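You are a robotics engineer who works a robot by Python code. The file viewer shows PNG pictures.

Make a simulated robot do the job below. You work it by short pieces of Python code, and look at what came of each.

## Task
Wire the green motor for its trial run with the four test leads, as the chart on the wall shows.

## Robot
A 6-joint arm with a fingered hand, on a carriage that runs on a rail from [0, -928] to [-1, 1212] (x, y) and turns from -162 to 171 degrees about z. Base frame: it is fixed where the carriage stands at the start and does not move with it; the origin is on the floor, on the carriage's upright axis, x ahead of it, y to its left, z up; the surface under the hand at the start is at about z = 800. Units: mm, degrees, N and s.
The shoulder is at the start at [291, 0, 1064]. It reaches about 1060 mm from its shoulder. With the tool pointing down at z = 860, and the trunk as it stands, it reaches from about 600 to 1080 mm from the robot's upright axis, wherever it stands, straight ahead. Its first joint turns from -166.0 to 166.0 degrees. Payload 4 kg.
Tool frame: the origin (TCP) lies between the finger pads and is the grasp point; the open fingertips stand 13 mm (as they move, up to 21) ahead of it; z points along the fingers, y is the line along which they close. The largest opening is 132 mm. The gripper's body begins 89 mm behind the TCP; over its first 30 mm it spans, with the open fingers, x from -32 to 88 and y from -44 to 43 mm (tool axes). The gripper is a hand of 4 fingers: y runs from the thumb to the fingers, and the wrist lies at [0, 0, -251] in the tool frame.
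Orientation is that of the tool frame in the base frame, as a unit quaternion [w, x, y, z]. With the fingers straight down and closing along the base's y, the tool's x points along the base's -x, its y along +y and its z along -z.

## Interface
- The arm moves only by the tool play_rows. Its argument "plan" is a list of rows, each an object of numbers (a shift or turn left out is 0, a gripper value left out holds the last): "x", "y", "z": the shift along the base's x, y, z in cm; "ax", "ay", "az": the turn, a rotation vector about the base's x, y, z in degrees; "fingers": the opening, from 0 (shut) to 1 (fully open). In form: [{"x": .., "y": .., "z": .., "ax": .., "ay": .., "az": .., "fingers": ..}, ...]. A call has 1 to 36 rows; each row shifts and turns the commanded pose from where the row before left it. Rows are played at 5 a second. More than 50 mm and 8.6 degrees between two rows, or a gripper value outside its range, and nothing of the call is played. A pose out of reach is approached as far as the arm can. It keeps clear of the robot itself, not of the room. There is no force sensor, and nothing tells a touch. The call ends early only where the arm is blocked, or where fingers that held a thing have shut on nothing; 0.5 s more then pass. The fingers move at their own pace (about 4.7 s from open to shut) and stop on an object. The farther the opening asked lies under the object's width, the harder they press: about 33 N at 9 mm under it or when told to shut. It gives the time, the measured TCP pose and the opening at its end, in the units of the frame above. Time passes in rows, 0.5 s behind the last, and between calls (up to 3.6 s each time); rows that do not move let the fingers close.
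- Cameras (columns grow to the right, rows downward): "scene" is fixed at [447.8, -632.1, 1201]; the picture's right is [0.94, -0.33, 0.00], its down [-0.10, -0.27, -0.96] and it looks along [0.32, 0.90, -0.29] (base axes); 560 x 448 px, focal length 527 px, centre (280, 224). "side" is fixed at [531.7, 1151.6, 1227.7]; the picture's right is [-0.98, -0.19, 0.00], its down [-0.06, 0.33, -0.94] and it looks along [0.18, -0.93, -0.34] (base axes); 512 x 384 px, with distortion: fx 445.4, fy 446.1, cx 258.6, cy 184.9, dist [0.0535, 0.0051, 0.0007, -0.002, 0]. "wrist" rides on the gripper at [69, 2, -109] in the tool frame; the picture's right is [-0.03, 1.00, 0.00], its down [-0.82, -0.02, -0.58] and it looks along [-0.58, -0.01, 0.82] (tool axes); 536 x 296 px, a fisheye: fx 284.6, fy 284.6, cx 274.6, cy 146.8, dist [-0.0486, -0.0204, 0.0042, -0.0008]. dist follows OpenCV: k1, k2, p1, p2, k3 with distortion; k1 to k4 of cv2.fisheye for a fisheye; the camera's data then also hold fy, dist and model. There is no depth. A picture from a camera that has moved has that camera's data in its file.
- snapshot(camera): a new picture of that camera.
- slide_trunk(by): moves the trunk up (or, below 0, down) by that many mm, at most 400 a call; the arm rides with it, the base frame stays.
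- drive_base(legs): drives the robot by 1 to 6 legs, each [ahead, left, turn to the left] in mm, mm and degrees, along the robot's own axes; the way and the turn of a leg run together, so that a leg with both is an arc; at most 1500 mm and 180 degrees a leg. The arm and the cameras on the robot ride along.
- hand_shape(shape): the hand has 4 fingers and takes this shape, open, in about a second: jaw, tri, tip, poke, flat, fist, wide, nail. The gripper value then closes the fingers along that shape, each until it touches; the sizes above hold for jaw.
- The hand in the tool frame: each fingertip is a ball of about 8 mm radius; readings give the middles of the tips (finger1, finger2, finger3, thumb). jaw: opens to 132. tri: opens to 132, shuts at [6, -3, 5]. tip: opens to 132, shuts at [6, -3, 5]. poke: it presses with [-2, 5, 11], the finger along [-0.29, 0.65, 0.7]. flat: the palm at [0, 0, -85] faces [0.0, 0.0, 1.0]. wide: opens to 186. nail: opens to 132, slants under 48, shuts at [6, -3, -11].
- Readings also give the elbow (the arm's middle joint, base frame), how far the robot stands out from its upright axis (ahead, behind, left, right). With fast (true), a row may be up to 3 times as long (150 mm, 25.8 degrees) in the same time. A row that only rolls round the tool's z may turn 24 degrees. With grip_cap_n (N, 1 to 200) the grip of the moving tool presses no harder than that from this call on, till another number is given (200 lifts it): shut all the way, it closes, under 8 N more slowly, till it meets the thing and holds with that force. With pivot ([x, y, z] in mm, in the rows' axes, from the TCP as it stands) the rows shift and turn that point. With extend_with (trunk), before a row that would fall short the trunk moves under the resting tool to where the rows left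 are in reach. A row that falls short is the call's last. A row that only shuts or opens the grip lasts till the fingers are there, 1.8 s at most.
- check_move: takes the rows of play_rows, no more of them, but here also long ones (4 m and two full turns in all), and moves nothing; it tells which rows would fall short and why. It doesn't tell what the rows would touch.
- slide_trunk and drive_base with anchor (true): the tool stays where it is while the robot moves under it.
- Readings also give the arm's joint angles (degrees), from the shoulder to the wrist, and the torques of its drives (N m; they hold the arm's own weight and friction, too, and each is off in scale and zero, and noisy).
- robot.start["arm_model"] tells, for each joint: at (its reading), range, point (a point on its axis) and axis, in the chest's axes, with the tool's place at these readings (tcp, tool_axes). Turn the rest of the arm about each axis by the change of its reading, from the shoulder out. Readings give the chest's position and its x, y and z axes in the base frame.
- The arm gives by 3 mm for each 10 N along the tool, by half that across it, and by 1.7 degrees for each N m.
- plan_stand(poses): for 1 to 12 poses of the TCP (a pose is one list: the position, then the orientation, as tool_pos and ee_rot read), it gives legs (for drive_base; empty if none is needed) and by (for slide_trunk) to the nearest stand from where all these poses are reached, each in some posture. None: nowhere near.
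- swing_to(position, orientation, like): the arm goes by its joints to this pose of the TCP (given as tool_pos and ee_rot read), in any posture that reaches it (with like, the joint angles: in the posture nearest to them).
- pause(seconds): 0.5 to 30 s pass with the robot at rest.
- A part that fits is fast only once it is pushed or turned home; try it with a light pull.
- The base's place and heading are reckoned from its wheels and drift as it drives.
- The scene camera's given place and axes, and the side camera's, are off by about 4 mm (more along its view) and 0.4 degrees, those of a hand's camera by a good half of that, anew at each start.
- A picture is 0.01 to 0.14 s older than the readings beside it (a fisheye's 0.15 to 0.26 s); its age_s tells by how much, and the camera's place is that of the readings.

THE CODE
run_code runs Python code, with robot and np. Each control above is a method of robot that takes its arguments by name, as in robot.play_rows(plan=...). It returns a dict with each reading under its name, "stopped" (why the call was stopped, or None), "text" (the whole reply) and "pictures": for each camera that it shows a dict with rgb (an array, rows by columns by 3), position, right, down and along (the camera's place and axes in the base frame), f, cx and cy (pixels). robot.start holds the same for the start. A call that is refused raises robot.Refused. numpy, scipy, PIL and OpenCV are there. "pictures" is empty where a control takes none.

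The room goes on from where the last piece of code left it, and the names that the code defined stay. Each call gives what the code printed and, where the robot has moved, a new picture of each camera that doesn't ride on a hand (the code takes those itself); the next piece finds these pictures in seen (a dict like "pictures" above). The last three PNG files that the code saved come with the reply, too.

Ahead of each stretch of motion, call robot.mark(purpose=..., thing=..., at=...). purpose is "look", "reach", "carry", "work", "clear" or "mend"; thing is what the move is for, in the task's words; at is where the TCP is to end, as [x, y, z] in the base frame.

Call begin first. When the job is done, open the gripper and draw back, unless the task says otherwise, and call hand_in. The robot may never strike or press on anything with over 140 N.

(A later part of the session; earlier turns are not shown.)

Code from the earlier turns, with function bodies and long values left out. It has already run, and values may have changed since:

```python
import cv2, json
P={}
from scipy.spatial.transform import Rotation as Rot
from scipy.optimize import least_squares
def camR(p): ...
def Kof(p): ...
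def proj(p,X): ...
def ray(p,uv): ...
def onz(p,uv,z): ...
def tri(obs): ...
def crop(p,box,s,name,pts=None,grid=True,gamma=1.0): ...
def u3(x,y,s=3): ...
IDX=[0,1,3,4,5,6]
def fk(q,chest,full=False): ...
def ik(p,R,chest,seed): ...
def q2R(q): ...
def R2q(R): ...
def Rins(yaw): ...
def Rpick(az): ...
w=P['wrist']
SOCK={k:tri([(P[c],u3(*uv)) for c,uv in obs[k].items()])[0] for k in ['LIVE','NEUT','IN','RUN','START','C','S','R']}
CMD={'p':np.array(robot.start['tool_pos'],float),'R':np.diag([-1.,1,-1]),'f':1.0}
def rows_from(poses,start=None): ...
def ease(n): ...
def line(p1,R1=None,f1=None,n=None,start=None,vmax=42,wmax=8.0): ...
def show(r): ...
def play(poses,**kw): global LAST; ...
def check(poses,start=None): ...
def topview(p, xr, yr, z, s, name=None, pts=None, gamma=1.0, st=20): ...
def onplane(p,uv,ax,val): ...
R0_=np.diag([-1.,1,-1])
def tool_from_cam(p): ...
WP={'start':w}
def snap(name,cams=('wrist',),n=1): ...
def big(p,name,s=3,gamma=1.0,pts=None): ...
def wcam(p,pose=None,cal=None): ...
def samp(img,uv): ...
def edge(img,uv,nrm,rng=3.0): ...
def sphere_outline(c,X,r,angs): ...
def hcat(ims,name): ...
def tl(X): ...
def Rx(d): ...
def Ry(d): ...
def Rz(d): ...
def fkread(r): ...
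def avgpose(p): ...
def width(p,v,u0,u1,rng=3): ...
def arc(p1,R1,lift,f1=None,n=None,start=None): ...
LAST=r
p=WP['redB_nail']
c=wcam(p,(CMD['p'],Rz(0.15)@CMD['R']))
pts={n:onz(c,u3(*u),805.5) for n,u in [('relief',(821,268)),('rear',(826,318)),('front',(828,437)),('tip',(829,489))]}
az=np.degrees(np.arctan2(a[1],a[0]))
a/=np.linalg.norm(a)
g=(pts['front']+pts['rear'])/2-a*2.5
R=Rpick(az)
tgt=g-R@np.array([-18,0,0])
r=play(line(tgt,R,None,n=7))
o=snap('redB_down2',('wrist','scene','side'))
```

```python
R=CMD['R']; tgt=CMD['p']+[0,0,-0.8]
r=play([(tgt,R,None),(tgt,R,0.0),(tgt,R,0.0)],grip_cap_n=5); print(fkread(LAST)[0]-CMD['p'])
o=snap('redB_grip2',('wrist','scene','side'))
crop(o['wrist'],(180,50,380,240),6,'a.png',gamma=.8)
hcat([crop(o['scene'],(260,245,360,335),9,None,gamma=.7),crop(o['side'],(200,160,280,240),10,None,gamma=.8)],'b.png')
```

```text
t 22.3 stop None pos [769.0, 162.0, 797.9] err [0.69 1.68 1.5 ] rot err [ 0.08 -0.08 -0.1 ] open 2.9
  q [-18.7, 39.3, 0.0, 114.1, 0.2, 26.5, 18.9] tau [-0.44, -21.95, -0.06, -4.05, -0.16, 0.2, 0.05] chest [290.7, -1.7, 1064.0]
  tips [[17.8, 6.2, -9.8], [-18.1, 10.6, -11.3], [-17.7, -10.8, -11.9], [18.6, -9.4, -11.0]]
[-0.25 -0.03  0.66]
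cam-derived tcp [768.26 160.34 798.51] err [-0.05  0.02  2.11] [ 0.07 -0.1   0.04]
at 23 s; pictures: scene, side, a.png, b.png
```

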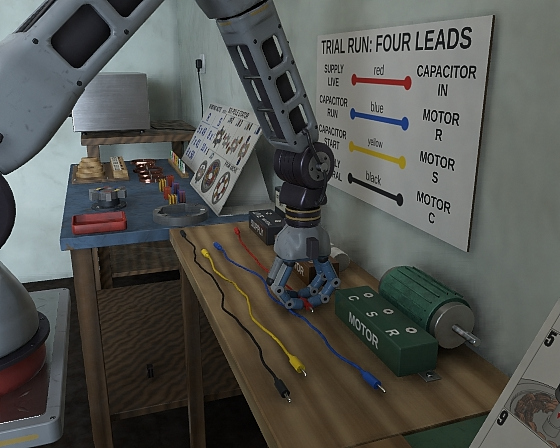

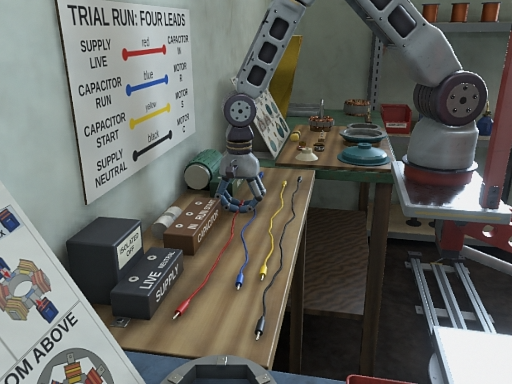

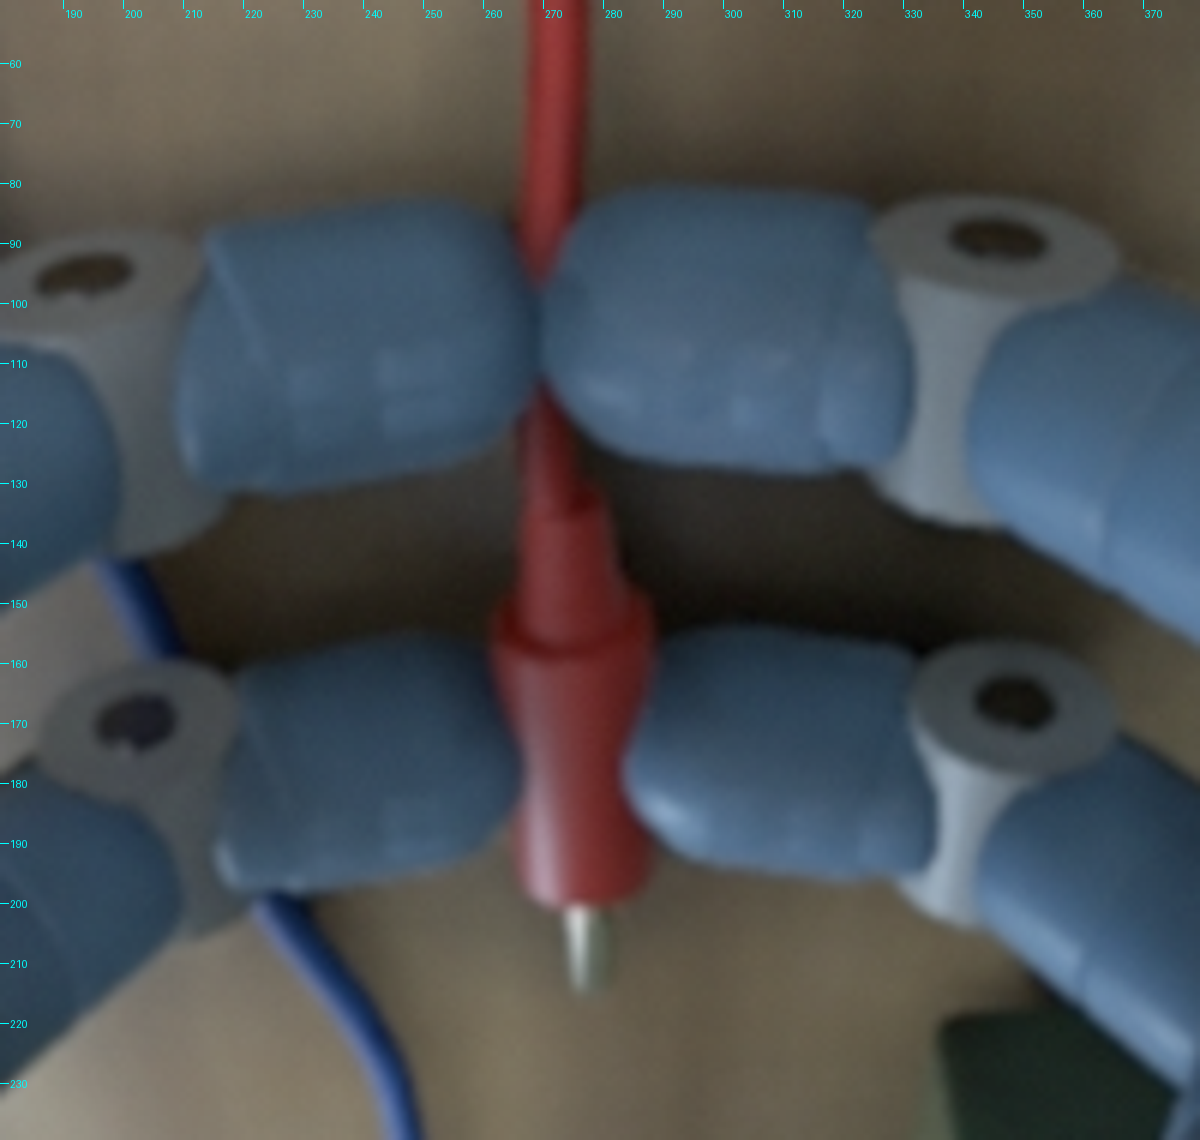

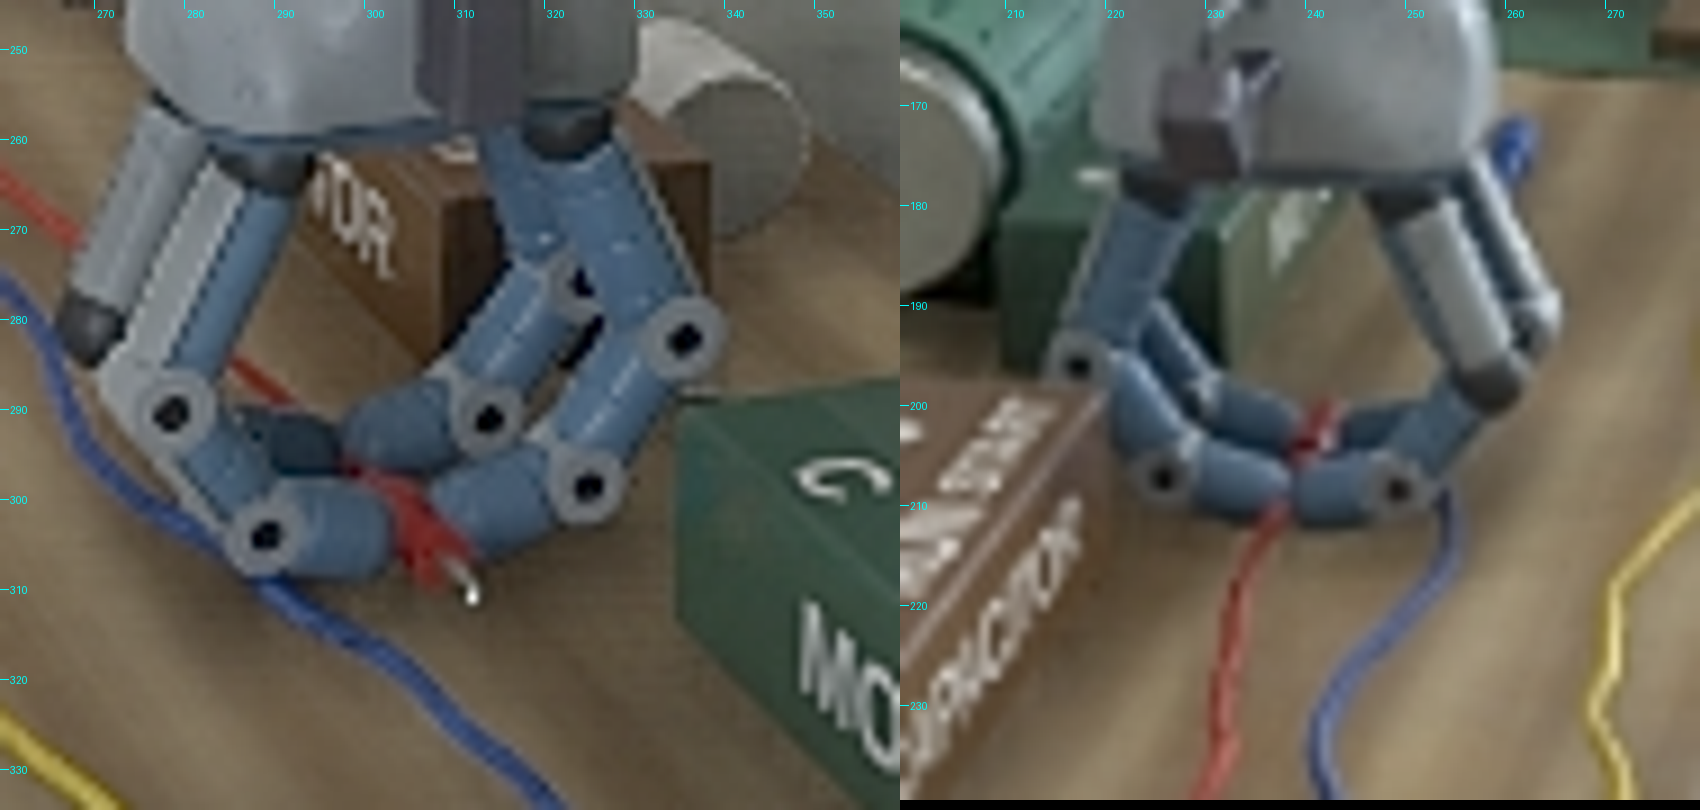

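```python
robot.mark(purpose='carry',thing='red lead, plug for CAPACITOR IN',at=[852,372,880])
R=CMD['R'];p0=CMD['p']
r=play([(p0+[0,0,d],R,None) for d in (4,12,20,28)]); print(fkread(LAST)[0]-CMD['p'])
o=snap('redB_lift2',('wrist','scene','side'))
crop(o['wrist'],(180,50,380,240),6,'a.png',gamma=.8)
hcat([crop(o['scene'],(260,235,360,325),9,None,gamma=.7),crop(o['side'],(200,150,280,230),10,None,gamma=.8)],'b.png')
```

```text
t 23.8 stop None pos [769.6, 161.5, 824.7] err [1.29 1.18 0.3 ] rot err [ 0.08  0.08 -0.1 ] open 2.8
  q [-18.6, 36.2, 0.0, 114.0, 0.1, 29.7, 18.9] tau [-0.25, -24.59, -0.09, -5.41, -0.14, 0.0, 0.11] chest [290.7, -1.7, 1064.0]
  tips [[17.8, 6.2, -9.8], [-18.1, 10.6, -11.3], [-17.7, -10.8, -11.9], [18.6, -9.4, -11.0]]
[ 0.7  -0.82  0.31]
cam-derived tcp [768.14 160.83 823.99] err [-0.17  0.51 -0.41] [ 0.01 -0.03 -0.04]
at 24 s; pictures: scene, side, a.png, b.png
```

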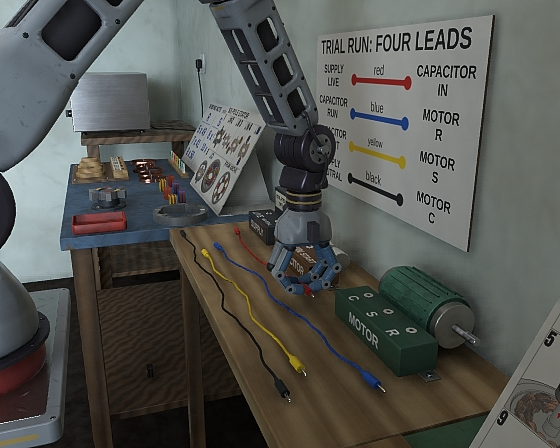

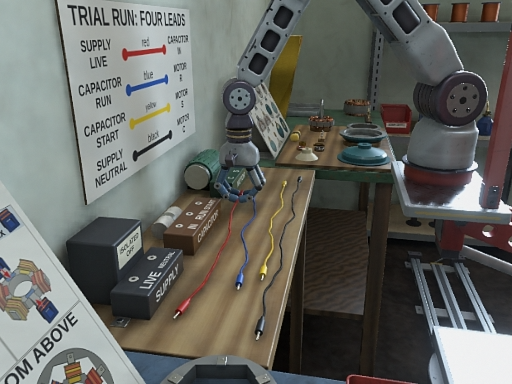

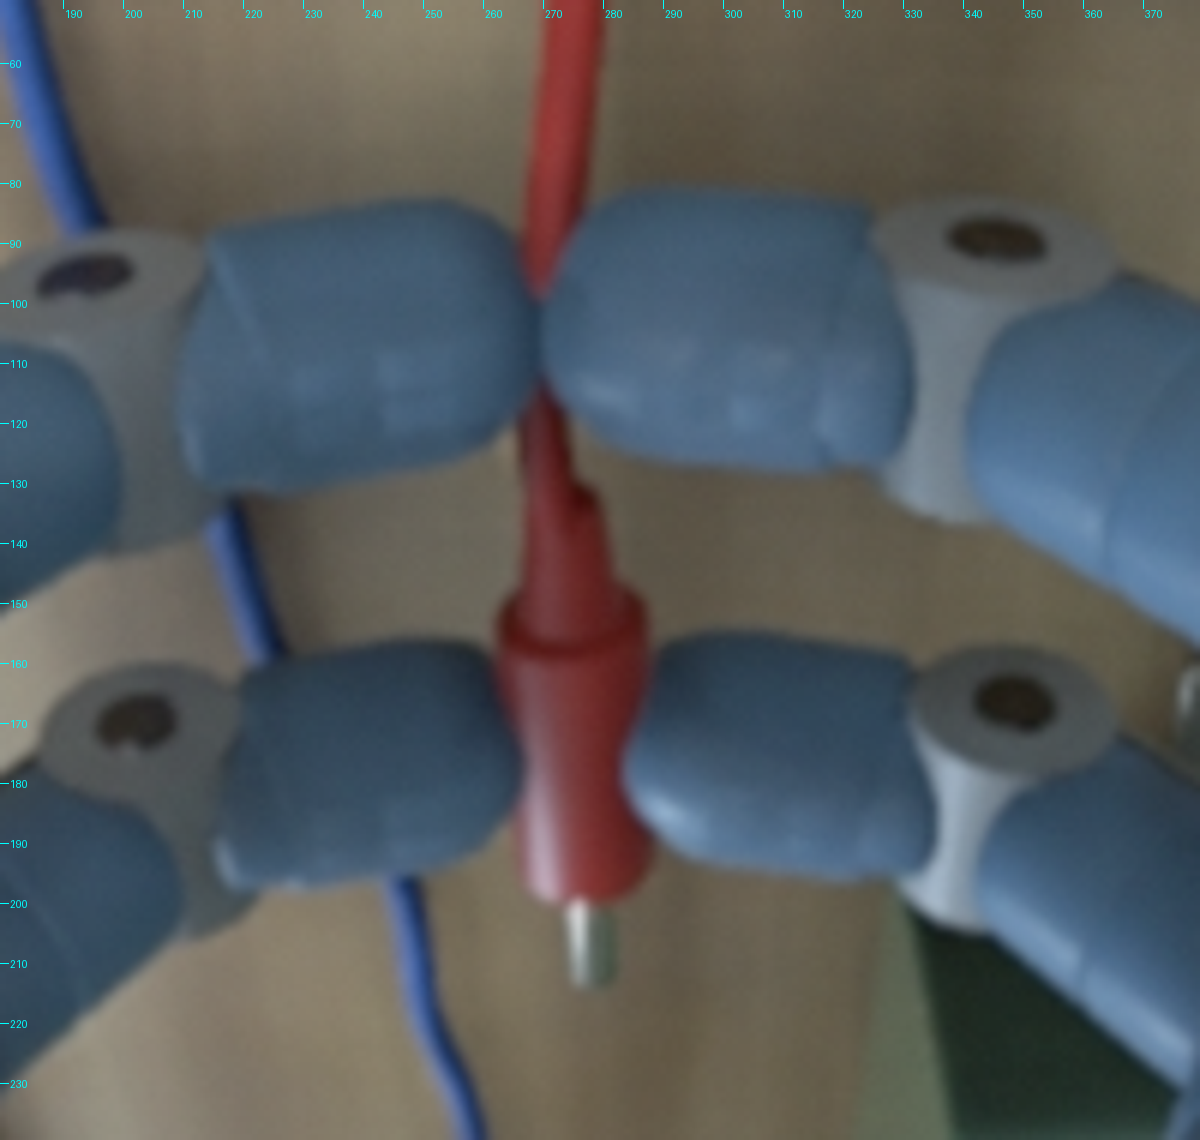

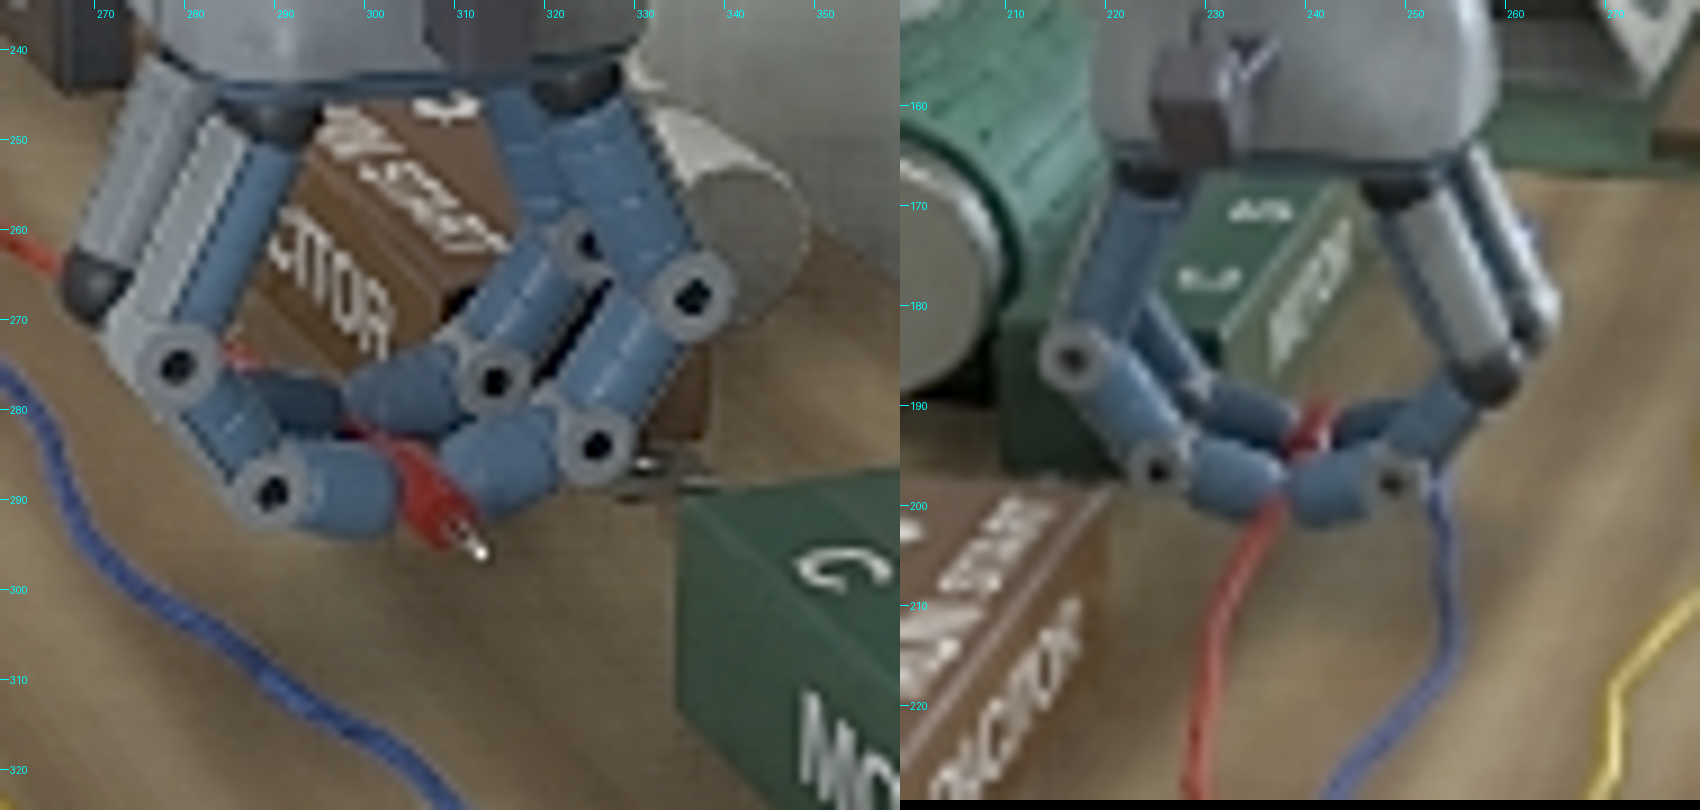

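```python
c=wcam(WP['redB_nail'])
for n,u,x in [('f1 pip',(1348,399),29),('f1 dip',(1129,278),28),('th dip',(491,296),28),('f3 dip',(566,516),-8),('f2 dip',(1093,506),-8)]:
    print(n,onplane(c,u3(*u),0,x))
print('tall box',tri([(P['side'],u3(424,660)),(w,u3(996,614))])[0],tri([(P['side'],u3(424,660)),(P['scene'],u3(864,592))])[0],tri([(P['side'],u3(347,731)),(P['scene'],u3(826,561))])[0])
print('motor',tri([(P['side'],u3(590,527)),(wcam(WP['redB_laid'],WP['redB_laid']['cmd']),u3(1385,697))]))
def hand_spheres(op=4):
    S=[]; t=op/2+8
    for x in (-18,18):
        for s in (-1,1):
            ch=np.array([[x,30*s,-86],[x,(t*.7+45)*s,-46],[x,(t+21)*s,-17],[x,t*s,-11]],float)
            for i,rr in zip(range(3),(12,11,9)):
                for u in np.linspace(0,1,4): S.append([*(ch[i]+u*(ch[i+1]-ch[i])),rr])
    for x in (-22,22):
        for y in (-34,0,34):
            for z in (-95,-130): S.append([x,y,z,12])
    S+=[[-36,0,-100,12],[-36,0,-125,12],[74,0,-120,20],[0,0,-165,36],[0,0,-205,42],[0,0,-251,58]]
    return np.array(S)
BOX={'table':([605,-700,700],[940,1500,800]),'sup':([798,459,800],[860,613,846]),'cap':([798,215,800],[860,409,846]),'mot':([798,-104,800],[861,96,846]),
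     'tall':([862,488,800],[945,596,905]),'cyl':([865,258,800],[905,355,842]),'motor':([862,-85,800],[945,65,882]),'wall':([938,-900,700],[1000,1500,2000])}
def clearance(poses,op=4,extra={}):
    S=hand_spheres(op); out={}
    for i,(p,R,_) in enumerate(poses):
        X=S[:,:3]@R.T+p
        for k,(lo,hi) in {**BOX,**extra}.items():
            d=(np.linalg.norm(np.maximum(0,np.maximum(np.array(lo)-X,X-np.array(hi))),axis=1)-S[:,3]).min()
            if k not in out or d<out[k][0]: out[k]=(round(float(d),1),i)
    return {k:v for k,v in out.items() if v[0]<60}
def chest(): return np.array(LAST['chest position'],float)
def qnow(): return ik(CMD['p'],CMD['R'],chest(),np.array(LAST['joint angles'])[IDX])[0]
def bez(C,t):
    C=[np.array(c,float) for c in C]
    while len(C)>1: C=[(1-t)*a+t*b for a,b in zip(C[:-1],C[1:])]
    return C[0]
def orth(R): u,_,vt=np.linalg.svd(R); return u@vt
def retime(Ps,Rs,vmax=40,wmax=7.6,ramp=3):
    d=np.array([max(np.linalg.norm(Ps[i+1]-Ps[i])/vmax,np.degrees(Rot.from_matrix(Rs[i+1]@Rs[i].T).magnitude())/wmax) for i in range(len(Ps)-1)])
    s=np.r_[0,np.cumsum(d+1e-9)]; n=int(np.ceil(s[-1]+ramp))+1
    v=np.minimum(1,np.minimum(np.arange(n)+.5,n-.5-np.arange(n))/ramp); u=np.cumsum(v)/v.sum()*s[-1]; u[-1]=s[-1]
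    from scipy.spatial.transform import Slerp
    sl=Slerp(s,Rot.from_matrix(Rs)); Ps=np.array(Ps)
    return [(np.array([np.interp(x,s,Ps[:,k]) for k in range(3)]),sl(x).as_matrix(),None) for x in u]
def jpath(ctrl,R1,seed,wctrl=None,start=None,qs=None,**kw):
    p0,Rs0=(CMD['p'],CMD['R']) if start is None else start
    qa=qnow() if qs is None else qs; qb,e=ik(np.array(ctrl[-1],float),R1,chest(),np.array(seed,float)); print('q',qa,'->',qb,round(e,2))
    W=[qa[3:]]+([] if wctrl is None else [qa[3:]+np.array(x)*(qb[3:]-qa[3:]) for x in wctrl])+[qb[3:]]
    Ps=[];Rs=[];Q=[];q3=qa[:3]
    for t in np.linspace(0,1,61):
        p=bez([p0]+list(ctrl),t); qw=bez(W,t)
        q3=least_squares(lambda x:fk(np.r_[x,qw],chest())[0]-p,q3,method='lm').x
        Ps.append(p);Rs.append(orth(fk(np.r_[q3,qw],chest())[1]));Q.append(np.r_[q3,qw])
    Rs[0]=Rs0;Rs[-1]=R1;Q=np.array(Q); print('qmin',Q.min(0),'qmax',Q.max(0))
    return retime(Ps,Rs,**kw)
def trace(ps,qs=None):
    q=qnow() if qs is None else qs
    for p,R,_ in ps:
        q,e=ik(p,R,chest(),q); print(np.round(p),np.round(q),round(e,1),'z',R[:,2],'x',R[:,0])
    return q
TIP=np.array([-50,0.5,-9.5])
R1=Rins(22); tgt=np.array([844,372,845+16])-R1@TIP
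ps=jpath([[750,170,920],[720,320,940],tgt],R1,[-42,58,123,22,-91,90],wctrl=[[0,.2,.3],[.3,.9,.9]]); print(len(ps),clearance(ps)); trace(ps); check(ps)
```

```text
f1 pip [ 29.    52.63 -49.06]
f1 dip [ 28.    37.26 -20.53]
th dip [ 28.   -39.58 -20.98]
f3 dip [ -8.   -37.29 -19.31]
f2 dip [ -8.    38.33 -19.42]
tall box [887.24 480.53 921.52] [865.1  490.47 907.34] [864.57 584.02 910.44]
motor (array([908.49,  73.9 , 851.96]), [array([0.2, 0.4]), array([0.8, 0.9])])
q [-18.74  36.24 114.    -0.    29.76  19.12] -> [-40.77  53.68 121.89  18.81 -85.81  88.58] 0.0
qmin [-40.77  21.62 114.    -0.   -85.81  19.12] qmax [-18.74  53.68 142.31  18.81  29.76  88.58]
19 {'table': (29.8, 0), 'sup': (58.5, 18), 'cap': (25.9, 0), 'mot': (35.1, 0), 'cyl': (42.6, 18)}
[768. 161. 828.] [-19.  35. 115.   0.  29.  20.] 0.0 z [ 0.01  0.01 -1.  ] x [0.02 1.   0.01]
[766. 163. 838.] [-19.  33. 117.   0.  26.  22.] 0.0 z [ 0.06  0.02 -1.  ] x [0.06 1.   0.02]
[762. 168. 852.] [-20.  30. 121.   0.  21.  26.] 0.0 z [ 0.13  0.05 -0.99] x [0.11 0.99 0.07]
[759. 176. 866.] [-21.  27. 125.   0.  14.  31.] 0.0 z [ 0.22  0.09 -0.97] x [0.17 0.98 0.13]
[756. 185. 878.] [-22.  25. 129.   1.   7.  36.] 0.0 z [ 0.31  0.13 -0.94] x [0.22 0.95 0.2 ]
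[754. 196. 888.] [-23.  23. 132.   1.  -1.  41.] 0.0 z [ 0.39  0.17 -0.9 ] x [0.26 0.92 0.29]
[753. 209. 896.] [-25.  22. 135.   2.  -8.  45.] 0.0 z [ 0.47  0.21 -0.86] x [0.29 0.88 0.37]
[752. 222. 903.] [-26.  22. 138.   3. -16.  50.] 0.0 z [ 0.54  0.25 -0.8 ] x [0.3  0.83 0.47]
[752. 236. 910.] [-28.  22. 140.   4. -24.  55.] 0.0 z [ 0.61  0.29 -0.74] x [0.31 0.77 0.56]
[754. 252. 915.] [-30.  24. 141.   5. -33.  59.] 0.0 z [ 0.66  0.33 -0.67] x [0.31 0.7  0.65]
[757. 268. 919.] [-32.  26. 142.   6. -41.  64.] 0.0 z [ 0.71  0.36 -0.6 ] x [0.3  0.62 0.73]
[762. 284. 921.] [-34.  29. 142.   7. -50.  69.] 0.0 z [ 0.76  0.39 -0.52] x [0.28 0.53 0.8 ]
[770. 302. 923.] [-36.  32. 141.   8. -58.  73.] 0.0 z [ 0.8   0.42 -0.43] x [0.25 0.43 0.87]
[780. 319. 923.] [-37.  36. 139.  10. -66.  77.] 0.0 z [ 0.83  0.43 -0.34] x [0.21 0.33 0.92]
[794. 336. 922.] [-39.  41. 136.  12. -73.  81.] 0.0 z [ 0.87  0.43 -0.25] x [0.16 0.23 0.96]
[813. 353. 919.] [-40.  46. 132.  15. -79.  85.] 0.0 z [ 0.89  0.42 -0.15] x [0.1  0.14 0.99]
[833. 366. 915.] [-40.  50. 127.  17. -83.  87.] 0.0 z [ 0.91  0.4  -0.07] x [0.05 0.06 1.  ]
[847. 374. 912.] [-41.  53. 123.  18. -85.  88.] 0.0 z [ 0.92  0.38 -0.02] x [0.01 0.01 1.  ]
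[853. 376. 911.] [-41.  54. 122.  19. -86.  89.] 0.0 z [ 0.93  0.37 -0.  ] x [0. 0. 1.]
every row is in reach
fingertips at the last pose, as now bent (base frame): [[846.0, 368.0, 929.0], [847.0, 363.0, 893.0], [839.0, 384.0, 893.0], [839.0, 382.0, 929.0]]
at 24 s; pictures: scene, side
```

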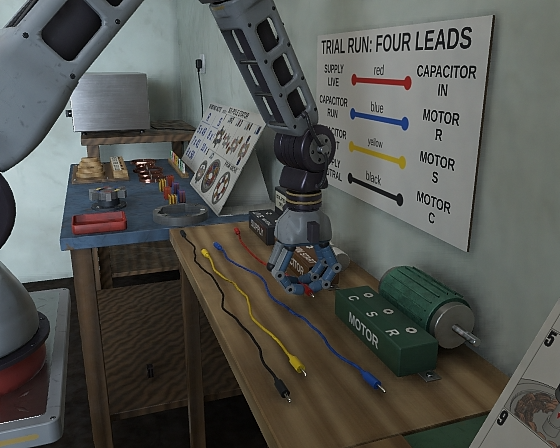

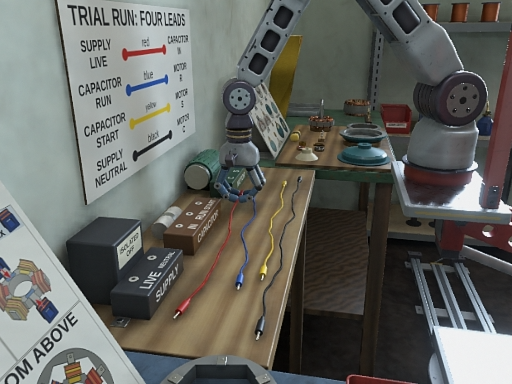

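```python
r=play([(p,R,0.0) for p,R,_ in ps[:1]],grip_cap_n=15)
o=snap('redB_firm',('wrist','scene','side'))
hcat([crop(WP['redB_lift2'],(220,70,330,230),7,None,gamma=.8),crop(o['wrist'],(220,70,330,230),7,None,gamma=.8)],'a.png')
```

```text
t 24.4 stop None pos [768.5, 162.2, 826.2] err [ 0.9   1.42 -1.83] rot err [-0.06 -0.05 -0.17] open 1.5
  q [-18.7, 35.6, 0.0, 114.8, -0.1, 28.6, 20.0] tau [-0.85, -24.81, -0.06, -5.31, -0.08, 0.04, 0.19] chest [290.8, -1.7, 1064.0]
  tips [[18.4, 6.0, -11.3], [-18.1, 10.0, -11.7], [-17.7, -10.8, -11.9], [17.7, -7.7, -10.8]]
cam-derived tcp [767.04 160.3  828.28] err [-0.57 -0.48  0.25] [-0.06 -0.04  0.01]
at 25 s; pictures: scene, side, a.png
```

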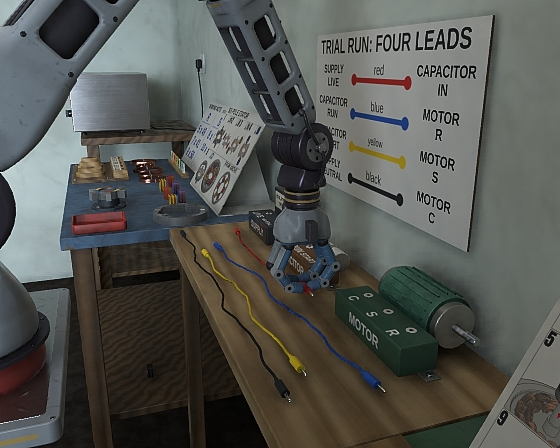

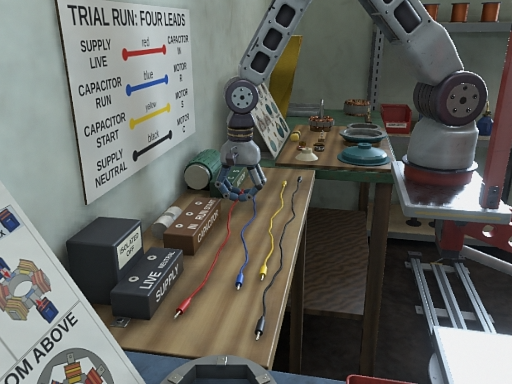

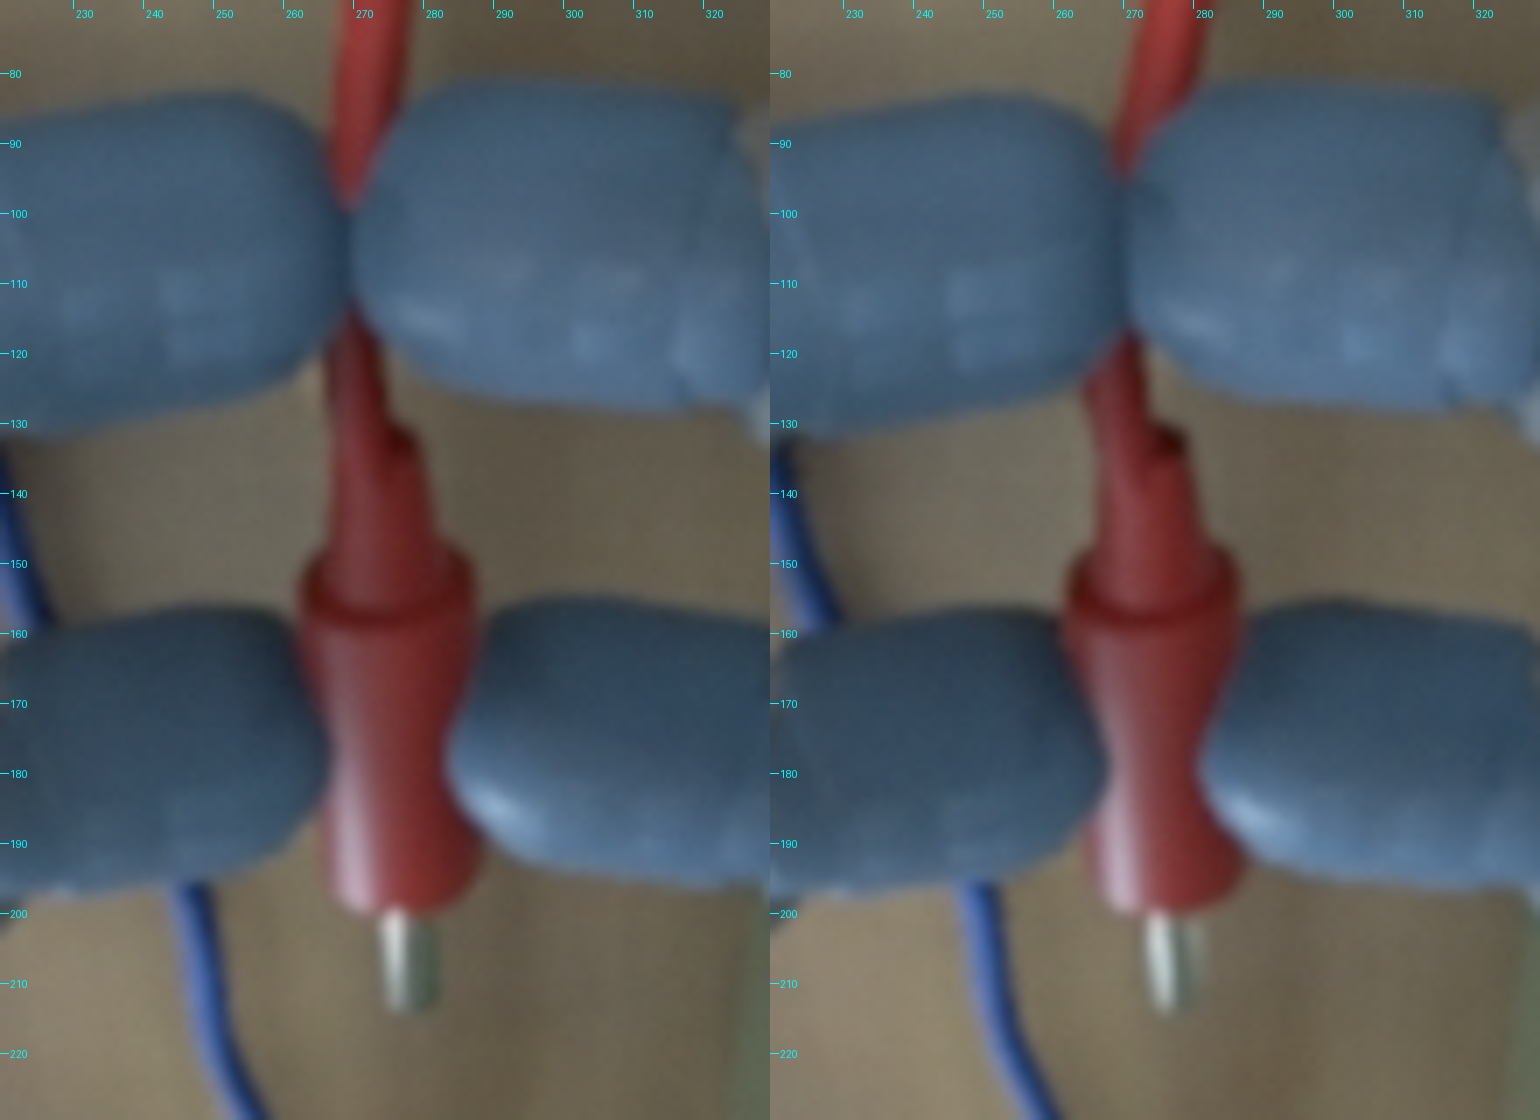

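```python
r=play(ps[1:]); print(fkread(LAST)[0]-CMD['p'])
o=snap('IN_pre',('wrist','scene','side'))
def views(o,X,s=12,h=36,name='b.png',pts=None):
    ims=[]
    for cam in ('scene','side'):
        u,v=np.round(proj(o[cam],X)).astype(int)
        ims.append(crop(o[cam],(u-h,v-h-10,u+h,v+h-10),s,None,gamma=.75,pts=None if pts is None else proj(o[cam],pts)))
    hcat(ims,name)
big(o['wrist'],'a.png'); views(o,SOCK['IN'])
crop(o['wrist'],(235,140,315,260),10,'c.png',gamma=.8)
```

```text
t 32.5 stop None pos [851.4, 378.5, 909.3] err [-1.22  2.48 -1.7 ] rot err [-0.1   0.06  0.27] open 0.6
  q [-40.8, 53.7, 0.0, 122.0, 18.7, -85.9, 88.6] tau [-0.47, -27.13, -0.99, -2.68, -0.13, -1.12, 0.08] chest [290.7, -1.7, 1064.0]
  tips [[17.9, 5.8, -10.2], [-18.1, 10.0, -11.7], [-17.7, -11.1, -12.2], [18.0, -8.4, -9.4]]
[-1.01  0.26 -0.43]
cam-derived tcp [851.13 377.15 911.47] err [-1.49  1.13  0.47] [-0.15  0.06  0.14]
at 33 s; pictures: scene, side, a.png, b.png, c.png
```

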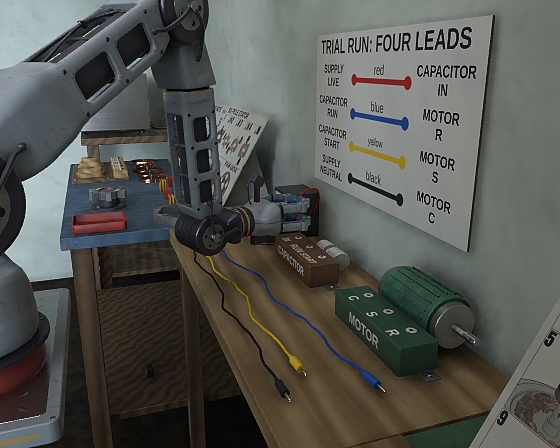

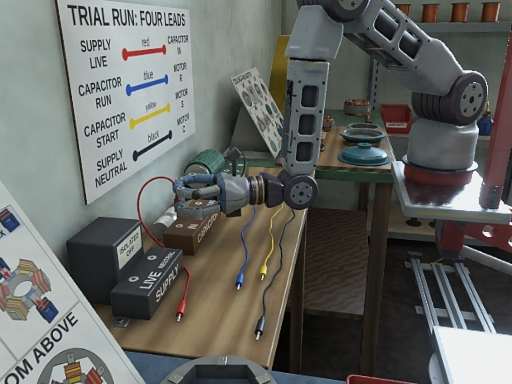

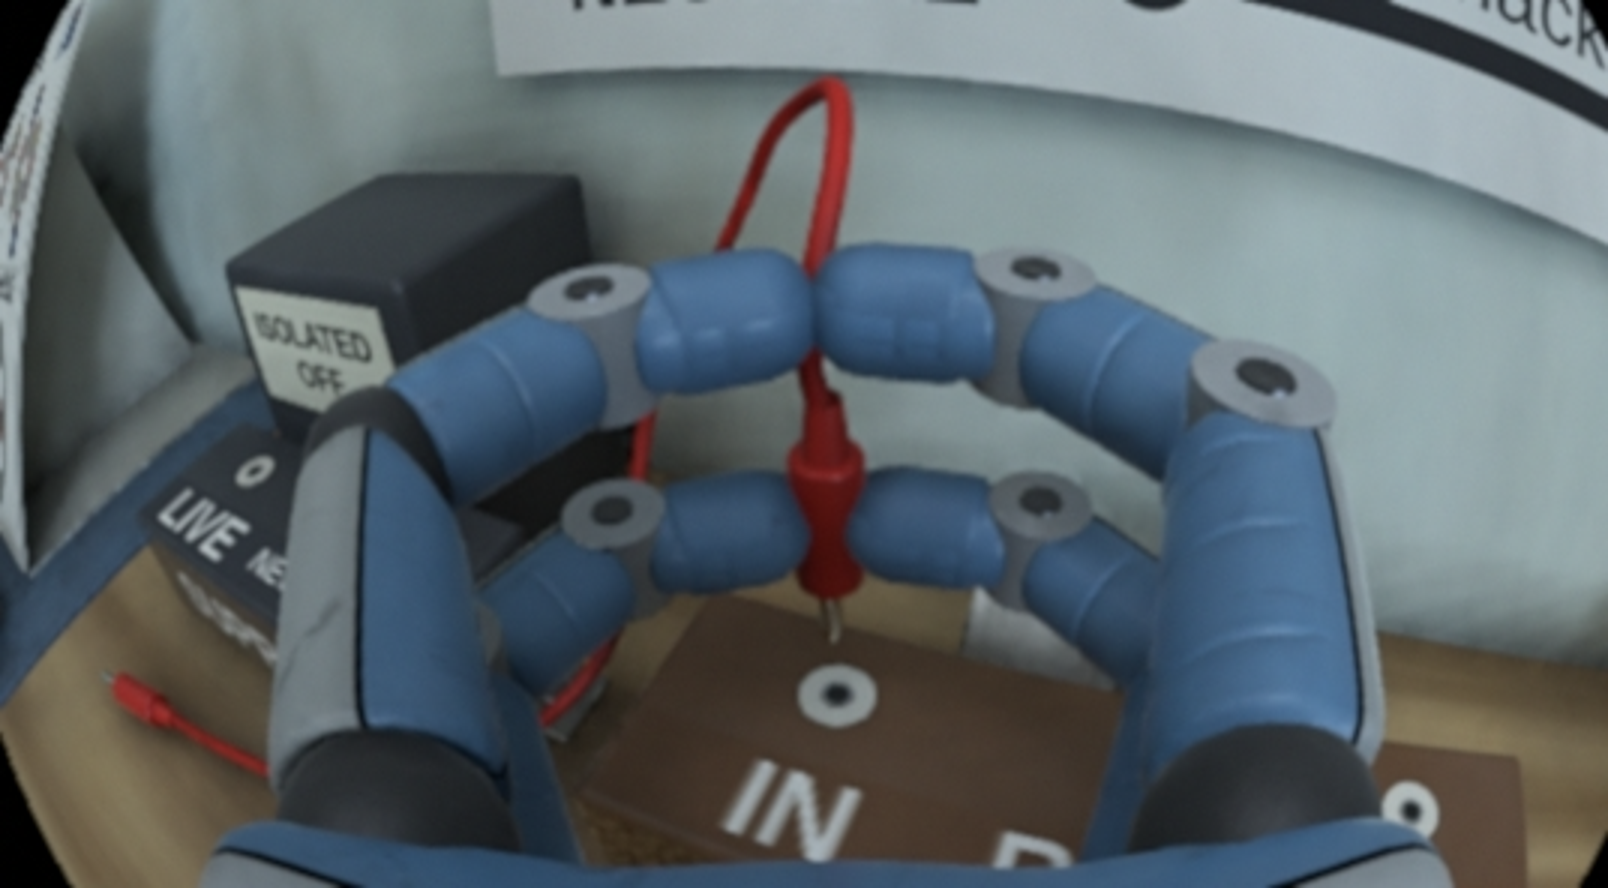

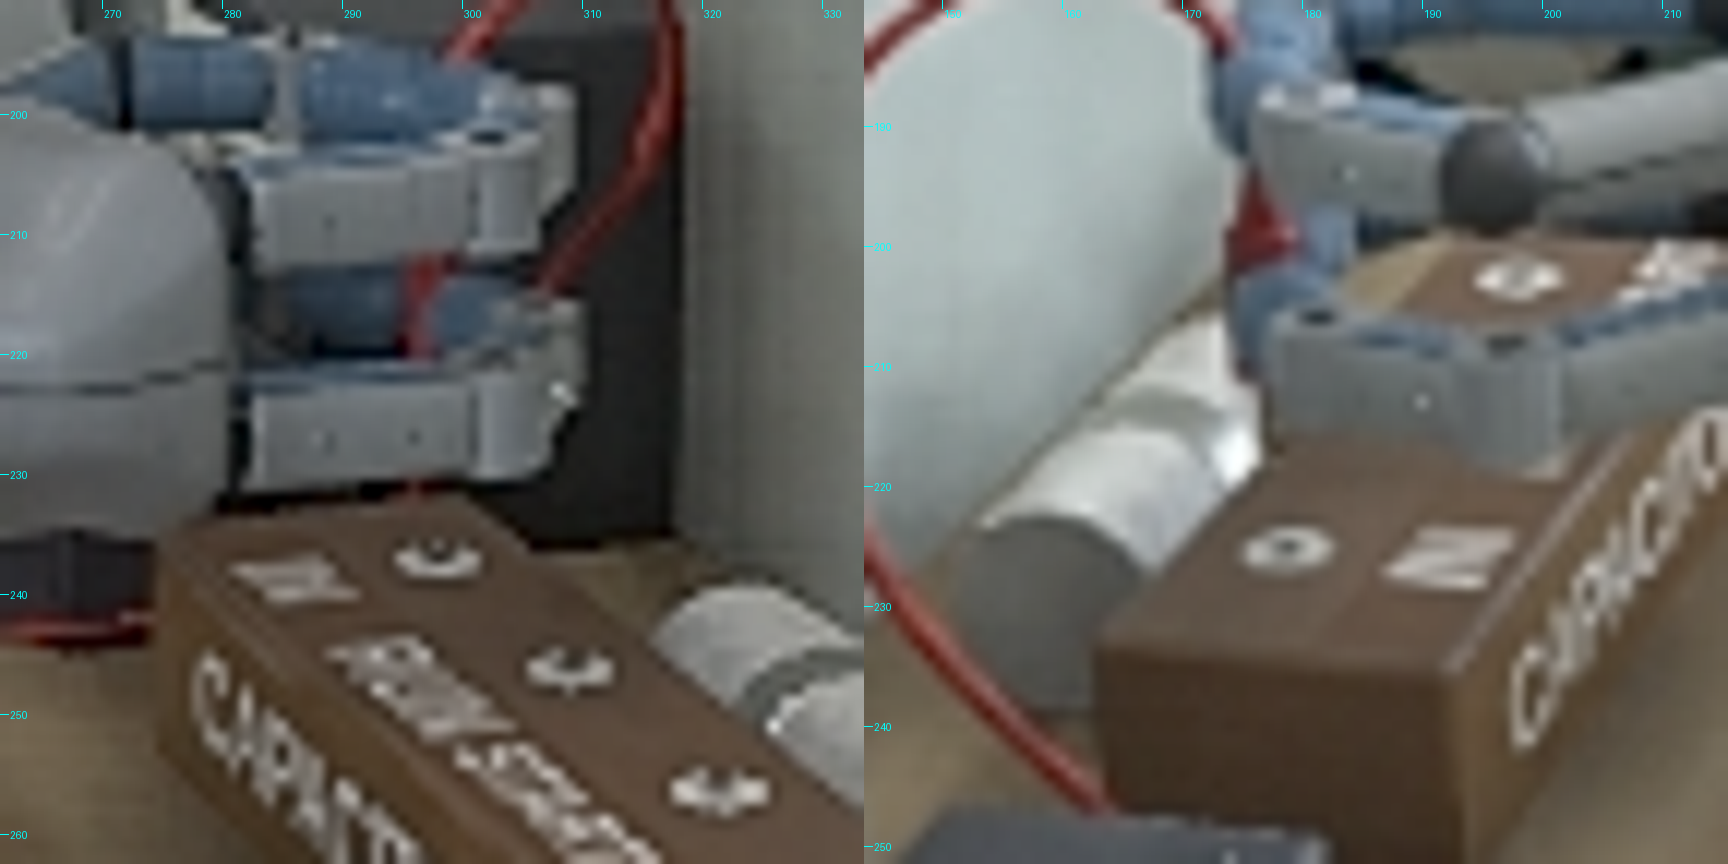

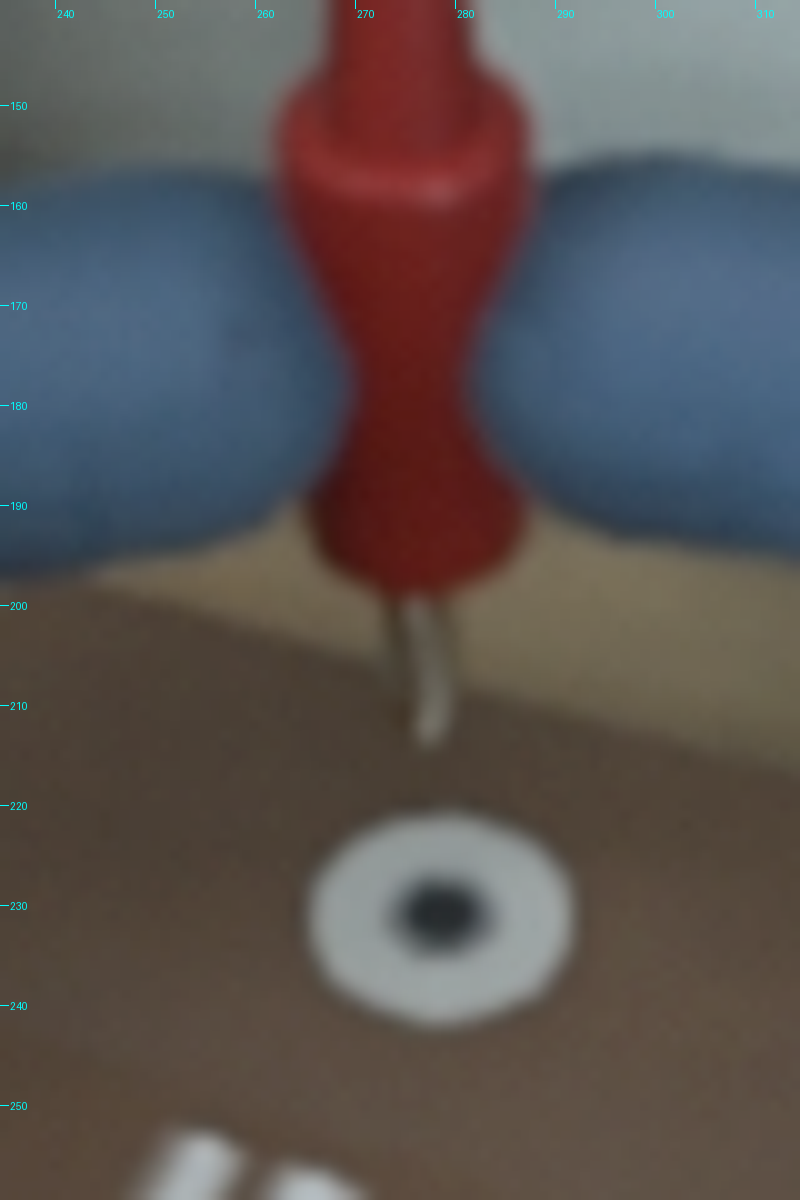

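```python
def ring_edges(p,uv0,up,rng0,R0=8.0,angs=None):
    c=wcam(p); o,v=ray(c,uv0); X=o+v*rng0
    e1=np.cross(up,[0,1,0.]);e1/=np.linalg.norm(e1);e2=np.cross(up,e1)
    a=np.radians(np.arange(0,360,10) if angs is None else angs)
    for rg in (3,1.5,1.5):
        uv=proj(c,X+R0*(np.cos(a)[:,None]*e1+np.sin(a)[:,None]*e2)); n=uv-proj(c,X); n/=np.linalg.norm(n,axis=1)[:,None]
        E=np.array([edge(p['rgb'],u,m,rg)[0] for u,m in zip(uv,n)]); V=np.array([ray(c,e)[1] for e in E])
        def f(X):
            t=((X-o)@up)/(V@up); return np.linalg.norm(o+V*t[:,None]-X,axis=1)-R0
        s=least_squares(f,X,loss='cauchy',f_scale=0.12); X=s.x
    return X,proj(c,X),np.median(np.abs(s.fun)),E
p=WP['IN_pre']; up=np.array([1.,0,0])
Xi,ui,e,_=ring_edges(p,(278.7,231),up,168); print(Xi,ui,e)
Xr,ur,e,_=ring_edges(p,u3(1411,811),up,165); print(Xr,ur,e)
Xl,ul,e,_=ring_edges(p,u3(254,470),up,290); print(Xl,ul,e)
c=wcam(p); tR=avgpose(p)[1]; upm=tR.T@[0,0,1.]; print(upm*1000)
for U in (up,upm):
    o,vi=ray(c,ui);_,vr=ray(c,ur);_,vl=ray(c,ul); a=vi/-(vi@U);b=vr/-(vr@U);l=vl/-(vl@U); h=62/np.linalg.norm(a-b); print('h',h,'IN',o+a*h,'LIVE dist',np.linalg.norm(a-l)*h)
# camera height over the bench from the two pictures on the way down
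pa,pb=WP['redB_nail'],WP['redB_down2']
def blob(p,uv,r=6,dark=True):
    g=p['rgb'].astype(float).mean(2); u,v=uv
    for _ in range(4):
        Y,X=np.mgrid[int(v)-r-2:int(v)+r+3,int(u)-r-5:int(u)+r+6]; m=((X-u)/(r+3))**2+((Y-v)/r)**2<=1; G=g[Y,X]
        lo,hi=np.percentile(G[m],[10,85]); W=np.clip((hi-G)/(hi-lo)*2-.5,0,1)*m
        u,v=(W*X).sum()/W.sum(),(W*Y).sum()/W.sum()
    return np.array([u,v])
ca=wcam(pa,pa['cmd']);cb=wcam(pb,(pb['cmd'][0]+[0,0,.1],pb['cmd'][1]))
for n,a,b in [('front',u3(828,443),(276.3,197.6)),('tip',u3(829,490),(276.6,212.3))]:
    a=edge(pa['rgb'],np.array(a)+([4,0] if n=='front' else [-1,0]),np.array([0,1.]))[0];b=edge(pb['rgb'],np.array(b)+([5,0] if n=='front' else [-1,0]),np.array([0,1.]))[0]
    print(n,a,b,tri([(ca,a),(cb,b)]))
f1=blob(pa,u3(1129,278));f2=blob(pa,u3(1093,506),7);f3=blob(pa,u3(566,516),7);c=wcam(pa)
o,v1=ray(c,f1);_,v2=ray(c,f2);t=np.linalg.lstsq(np.c_[v1,-v2],[36,0,0],rcond=None)[0];print(o+v1*t[0],o+v2*t[1],onplane(c,f3,0,(o+v2*t[1])[0]))
```

```text
[-71.05   0.85  -2.16] [278.65 231.13] 0.04201146661797317
[-69.32 118.64 -51.31] [469.8  270.28] 0.10507501043564149
[ -59.37 -178.75   61.58] [ 84.4  156.44] 0.3255655180186121
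[1000.      1.24   -1.43]
h 66.98181089824674 IN [  1.02   1.45 -57.9 ] LIVE dist 101.96243522867951
h 66.98523279490205 IN [  1.09   1.45 -57.95] LIVE dist 101.54337026932308
front [279.67 147.13] [281.3 197.6] (array([770.62, 123.07, 803.53]), [array([ 0.2, -0. ]), array([-0.3,  0. ])])
tip [275.  161.7] [275.6 211.4] (array([767.27, 108.84, 800.38]), [array([0.2, 0. ]), array([-0.2, -0. ])])
[ 26.68  38.53 -17.55] [ -9.31  38.87 -17.69] [ -9.31 -38.04 -17.8 ]
at 33 s; pictures: none, as the robot has not moved
```

```python
def reg(pa,ca,pb,cb,xr,yr,z=800,maskb=None):
    # adjust camera b's position so that the bench texture agrees with camera a
    X,Y=np.meshgrid(np.arange(*xr,.5),np.arange(*yr,.5)); Pn=np.c_[X.ravel(),Y.ravel(),np.full(X.size,z)]
    def wood(p):
        r=p['rgb'].astype(float); m=(r[...,0]>r[...,2]*1.12)&(r[...,0]<r[...,1]*1.35)&(r[...,2]>r[...,0]*.42)&(r[...,0]>45)&(r[...,0]>=r[...,1])
        m=cv2.erode(m.astype(np.uint8),np.ones((7,7))).astype(float); g=np.log(r.mean(2)+1)
        hp=cv2.GaussianBlur(g*m,(0,0),1)/(cv2.GaussianBlur(m,(0,0),1)+1e-6); return hp,m
    ga,ma=wood(pa);gb,mb=wood(pb); ua=proj(ca,Pn);A=samp(ga,ua).reshape(X.shape);ub=proj(cb,Pn)
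    ins=lambda u:(u[:,0]>3)&(u[:,0]<532)&(u[:,1]>3)&(u[:,1]<292)
    M=((samp(ma,ua)>.99)&(samp(mb,ub)>.99)&ins(ua)&ins(ub)).reshape(X.shape).astype(float)
    def hp(I): return (I-cv2.GaussianBlur(I*M,(0,0),7)/(cv2.GaussianBlur(M,(0,0),7)+1e-6))[M>0]
    a=hp(A)
    def f(d):
        c=dict(cb);c['position']=cb['position']+d; return hp(samp(gb,proj(c,Pn)).reshape(X.shape))-a
    s=least_squares(f,np.array([.01,.01,.01]),diff_step=None,x_scale=1,loss='cauchy',f_scale=.01,jac=lambda d:np.stack([(f(d+e*.2)-f(d-e*.2))/.4 for e in np.eye(3)],1))
    return s.x,np.corrcoef(a,s.fun+a)[0,1],int(M.sum())
c0=wcam(w,(np.array([634.8,394.6,1140.]),R0_))
for nm in ['redB_pre','redB_nail','redB_lift2']:
    p=WP[nm];print(nm,reg(w,c0,p,wcam(p,(p['cmd'][0],avgpose(p)[1])),(612,930),(110,260)))
pa=WP['redB_nail'];ca=wcam(pa,pa['cmd'])
for nm in ['redB_laid','redB_down2','redB_grip2','redB_lift2']:
    p=WP[nm];print(nm,reg(pa,ca,p,wcam(p,p['cmd']),(612,930),(60,260)))
hcat([crop(pa,(255,80,295,175),10,None,gamma=.8),crop(WP['redB_down2'],(255,125,295,220),10,None,gamma=.8),crop(WP['redB_grip2'],(255,125,295,220),10,None,gamma=.8),crop(WP['IN_pre'],(255,125,295,220),10,None,gamma=.8)],'a.png')
```

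```text
redB_pre (array([0.18, 0.52, 1.46]), np.float64(0.8012167749024592), 37695)
redB_nail (array([-1.17,  0.57,  1.84]), np.float64(0.41001130786589907), 57518)
redB_lift2 (array([-0.4 , -0.15,  0.83]), np.float64(0.3290952228006036), 56321)
redB_laid (array([ 0.02,  0.1 , -1.66]), np.float64(0.9503043980815141), 75314)
redB_down2 (array([-0.57, -0.29,  1.78]), np.float64(0.40299150276710904), 61467)
redB_grip2 (array([-0.17, -0.03,  1.16]), np.float64(0.4456326965261444), 63063)
redB_lift2 (array([ 0.28,  0.17, -1.17]), np.float64(0.6624215359411842), 70983)
at 33 s; pictures: a.png
```

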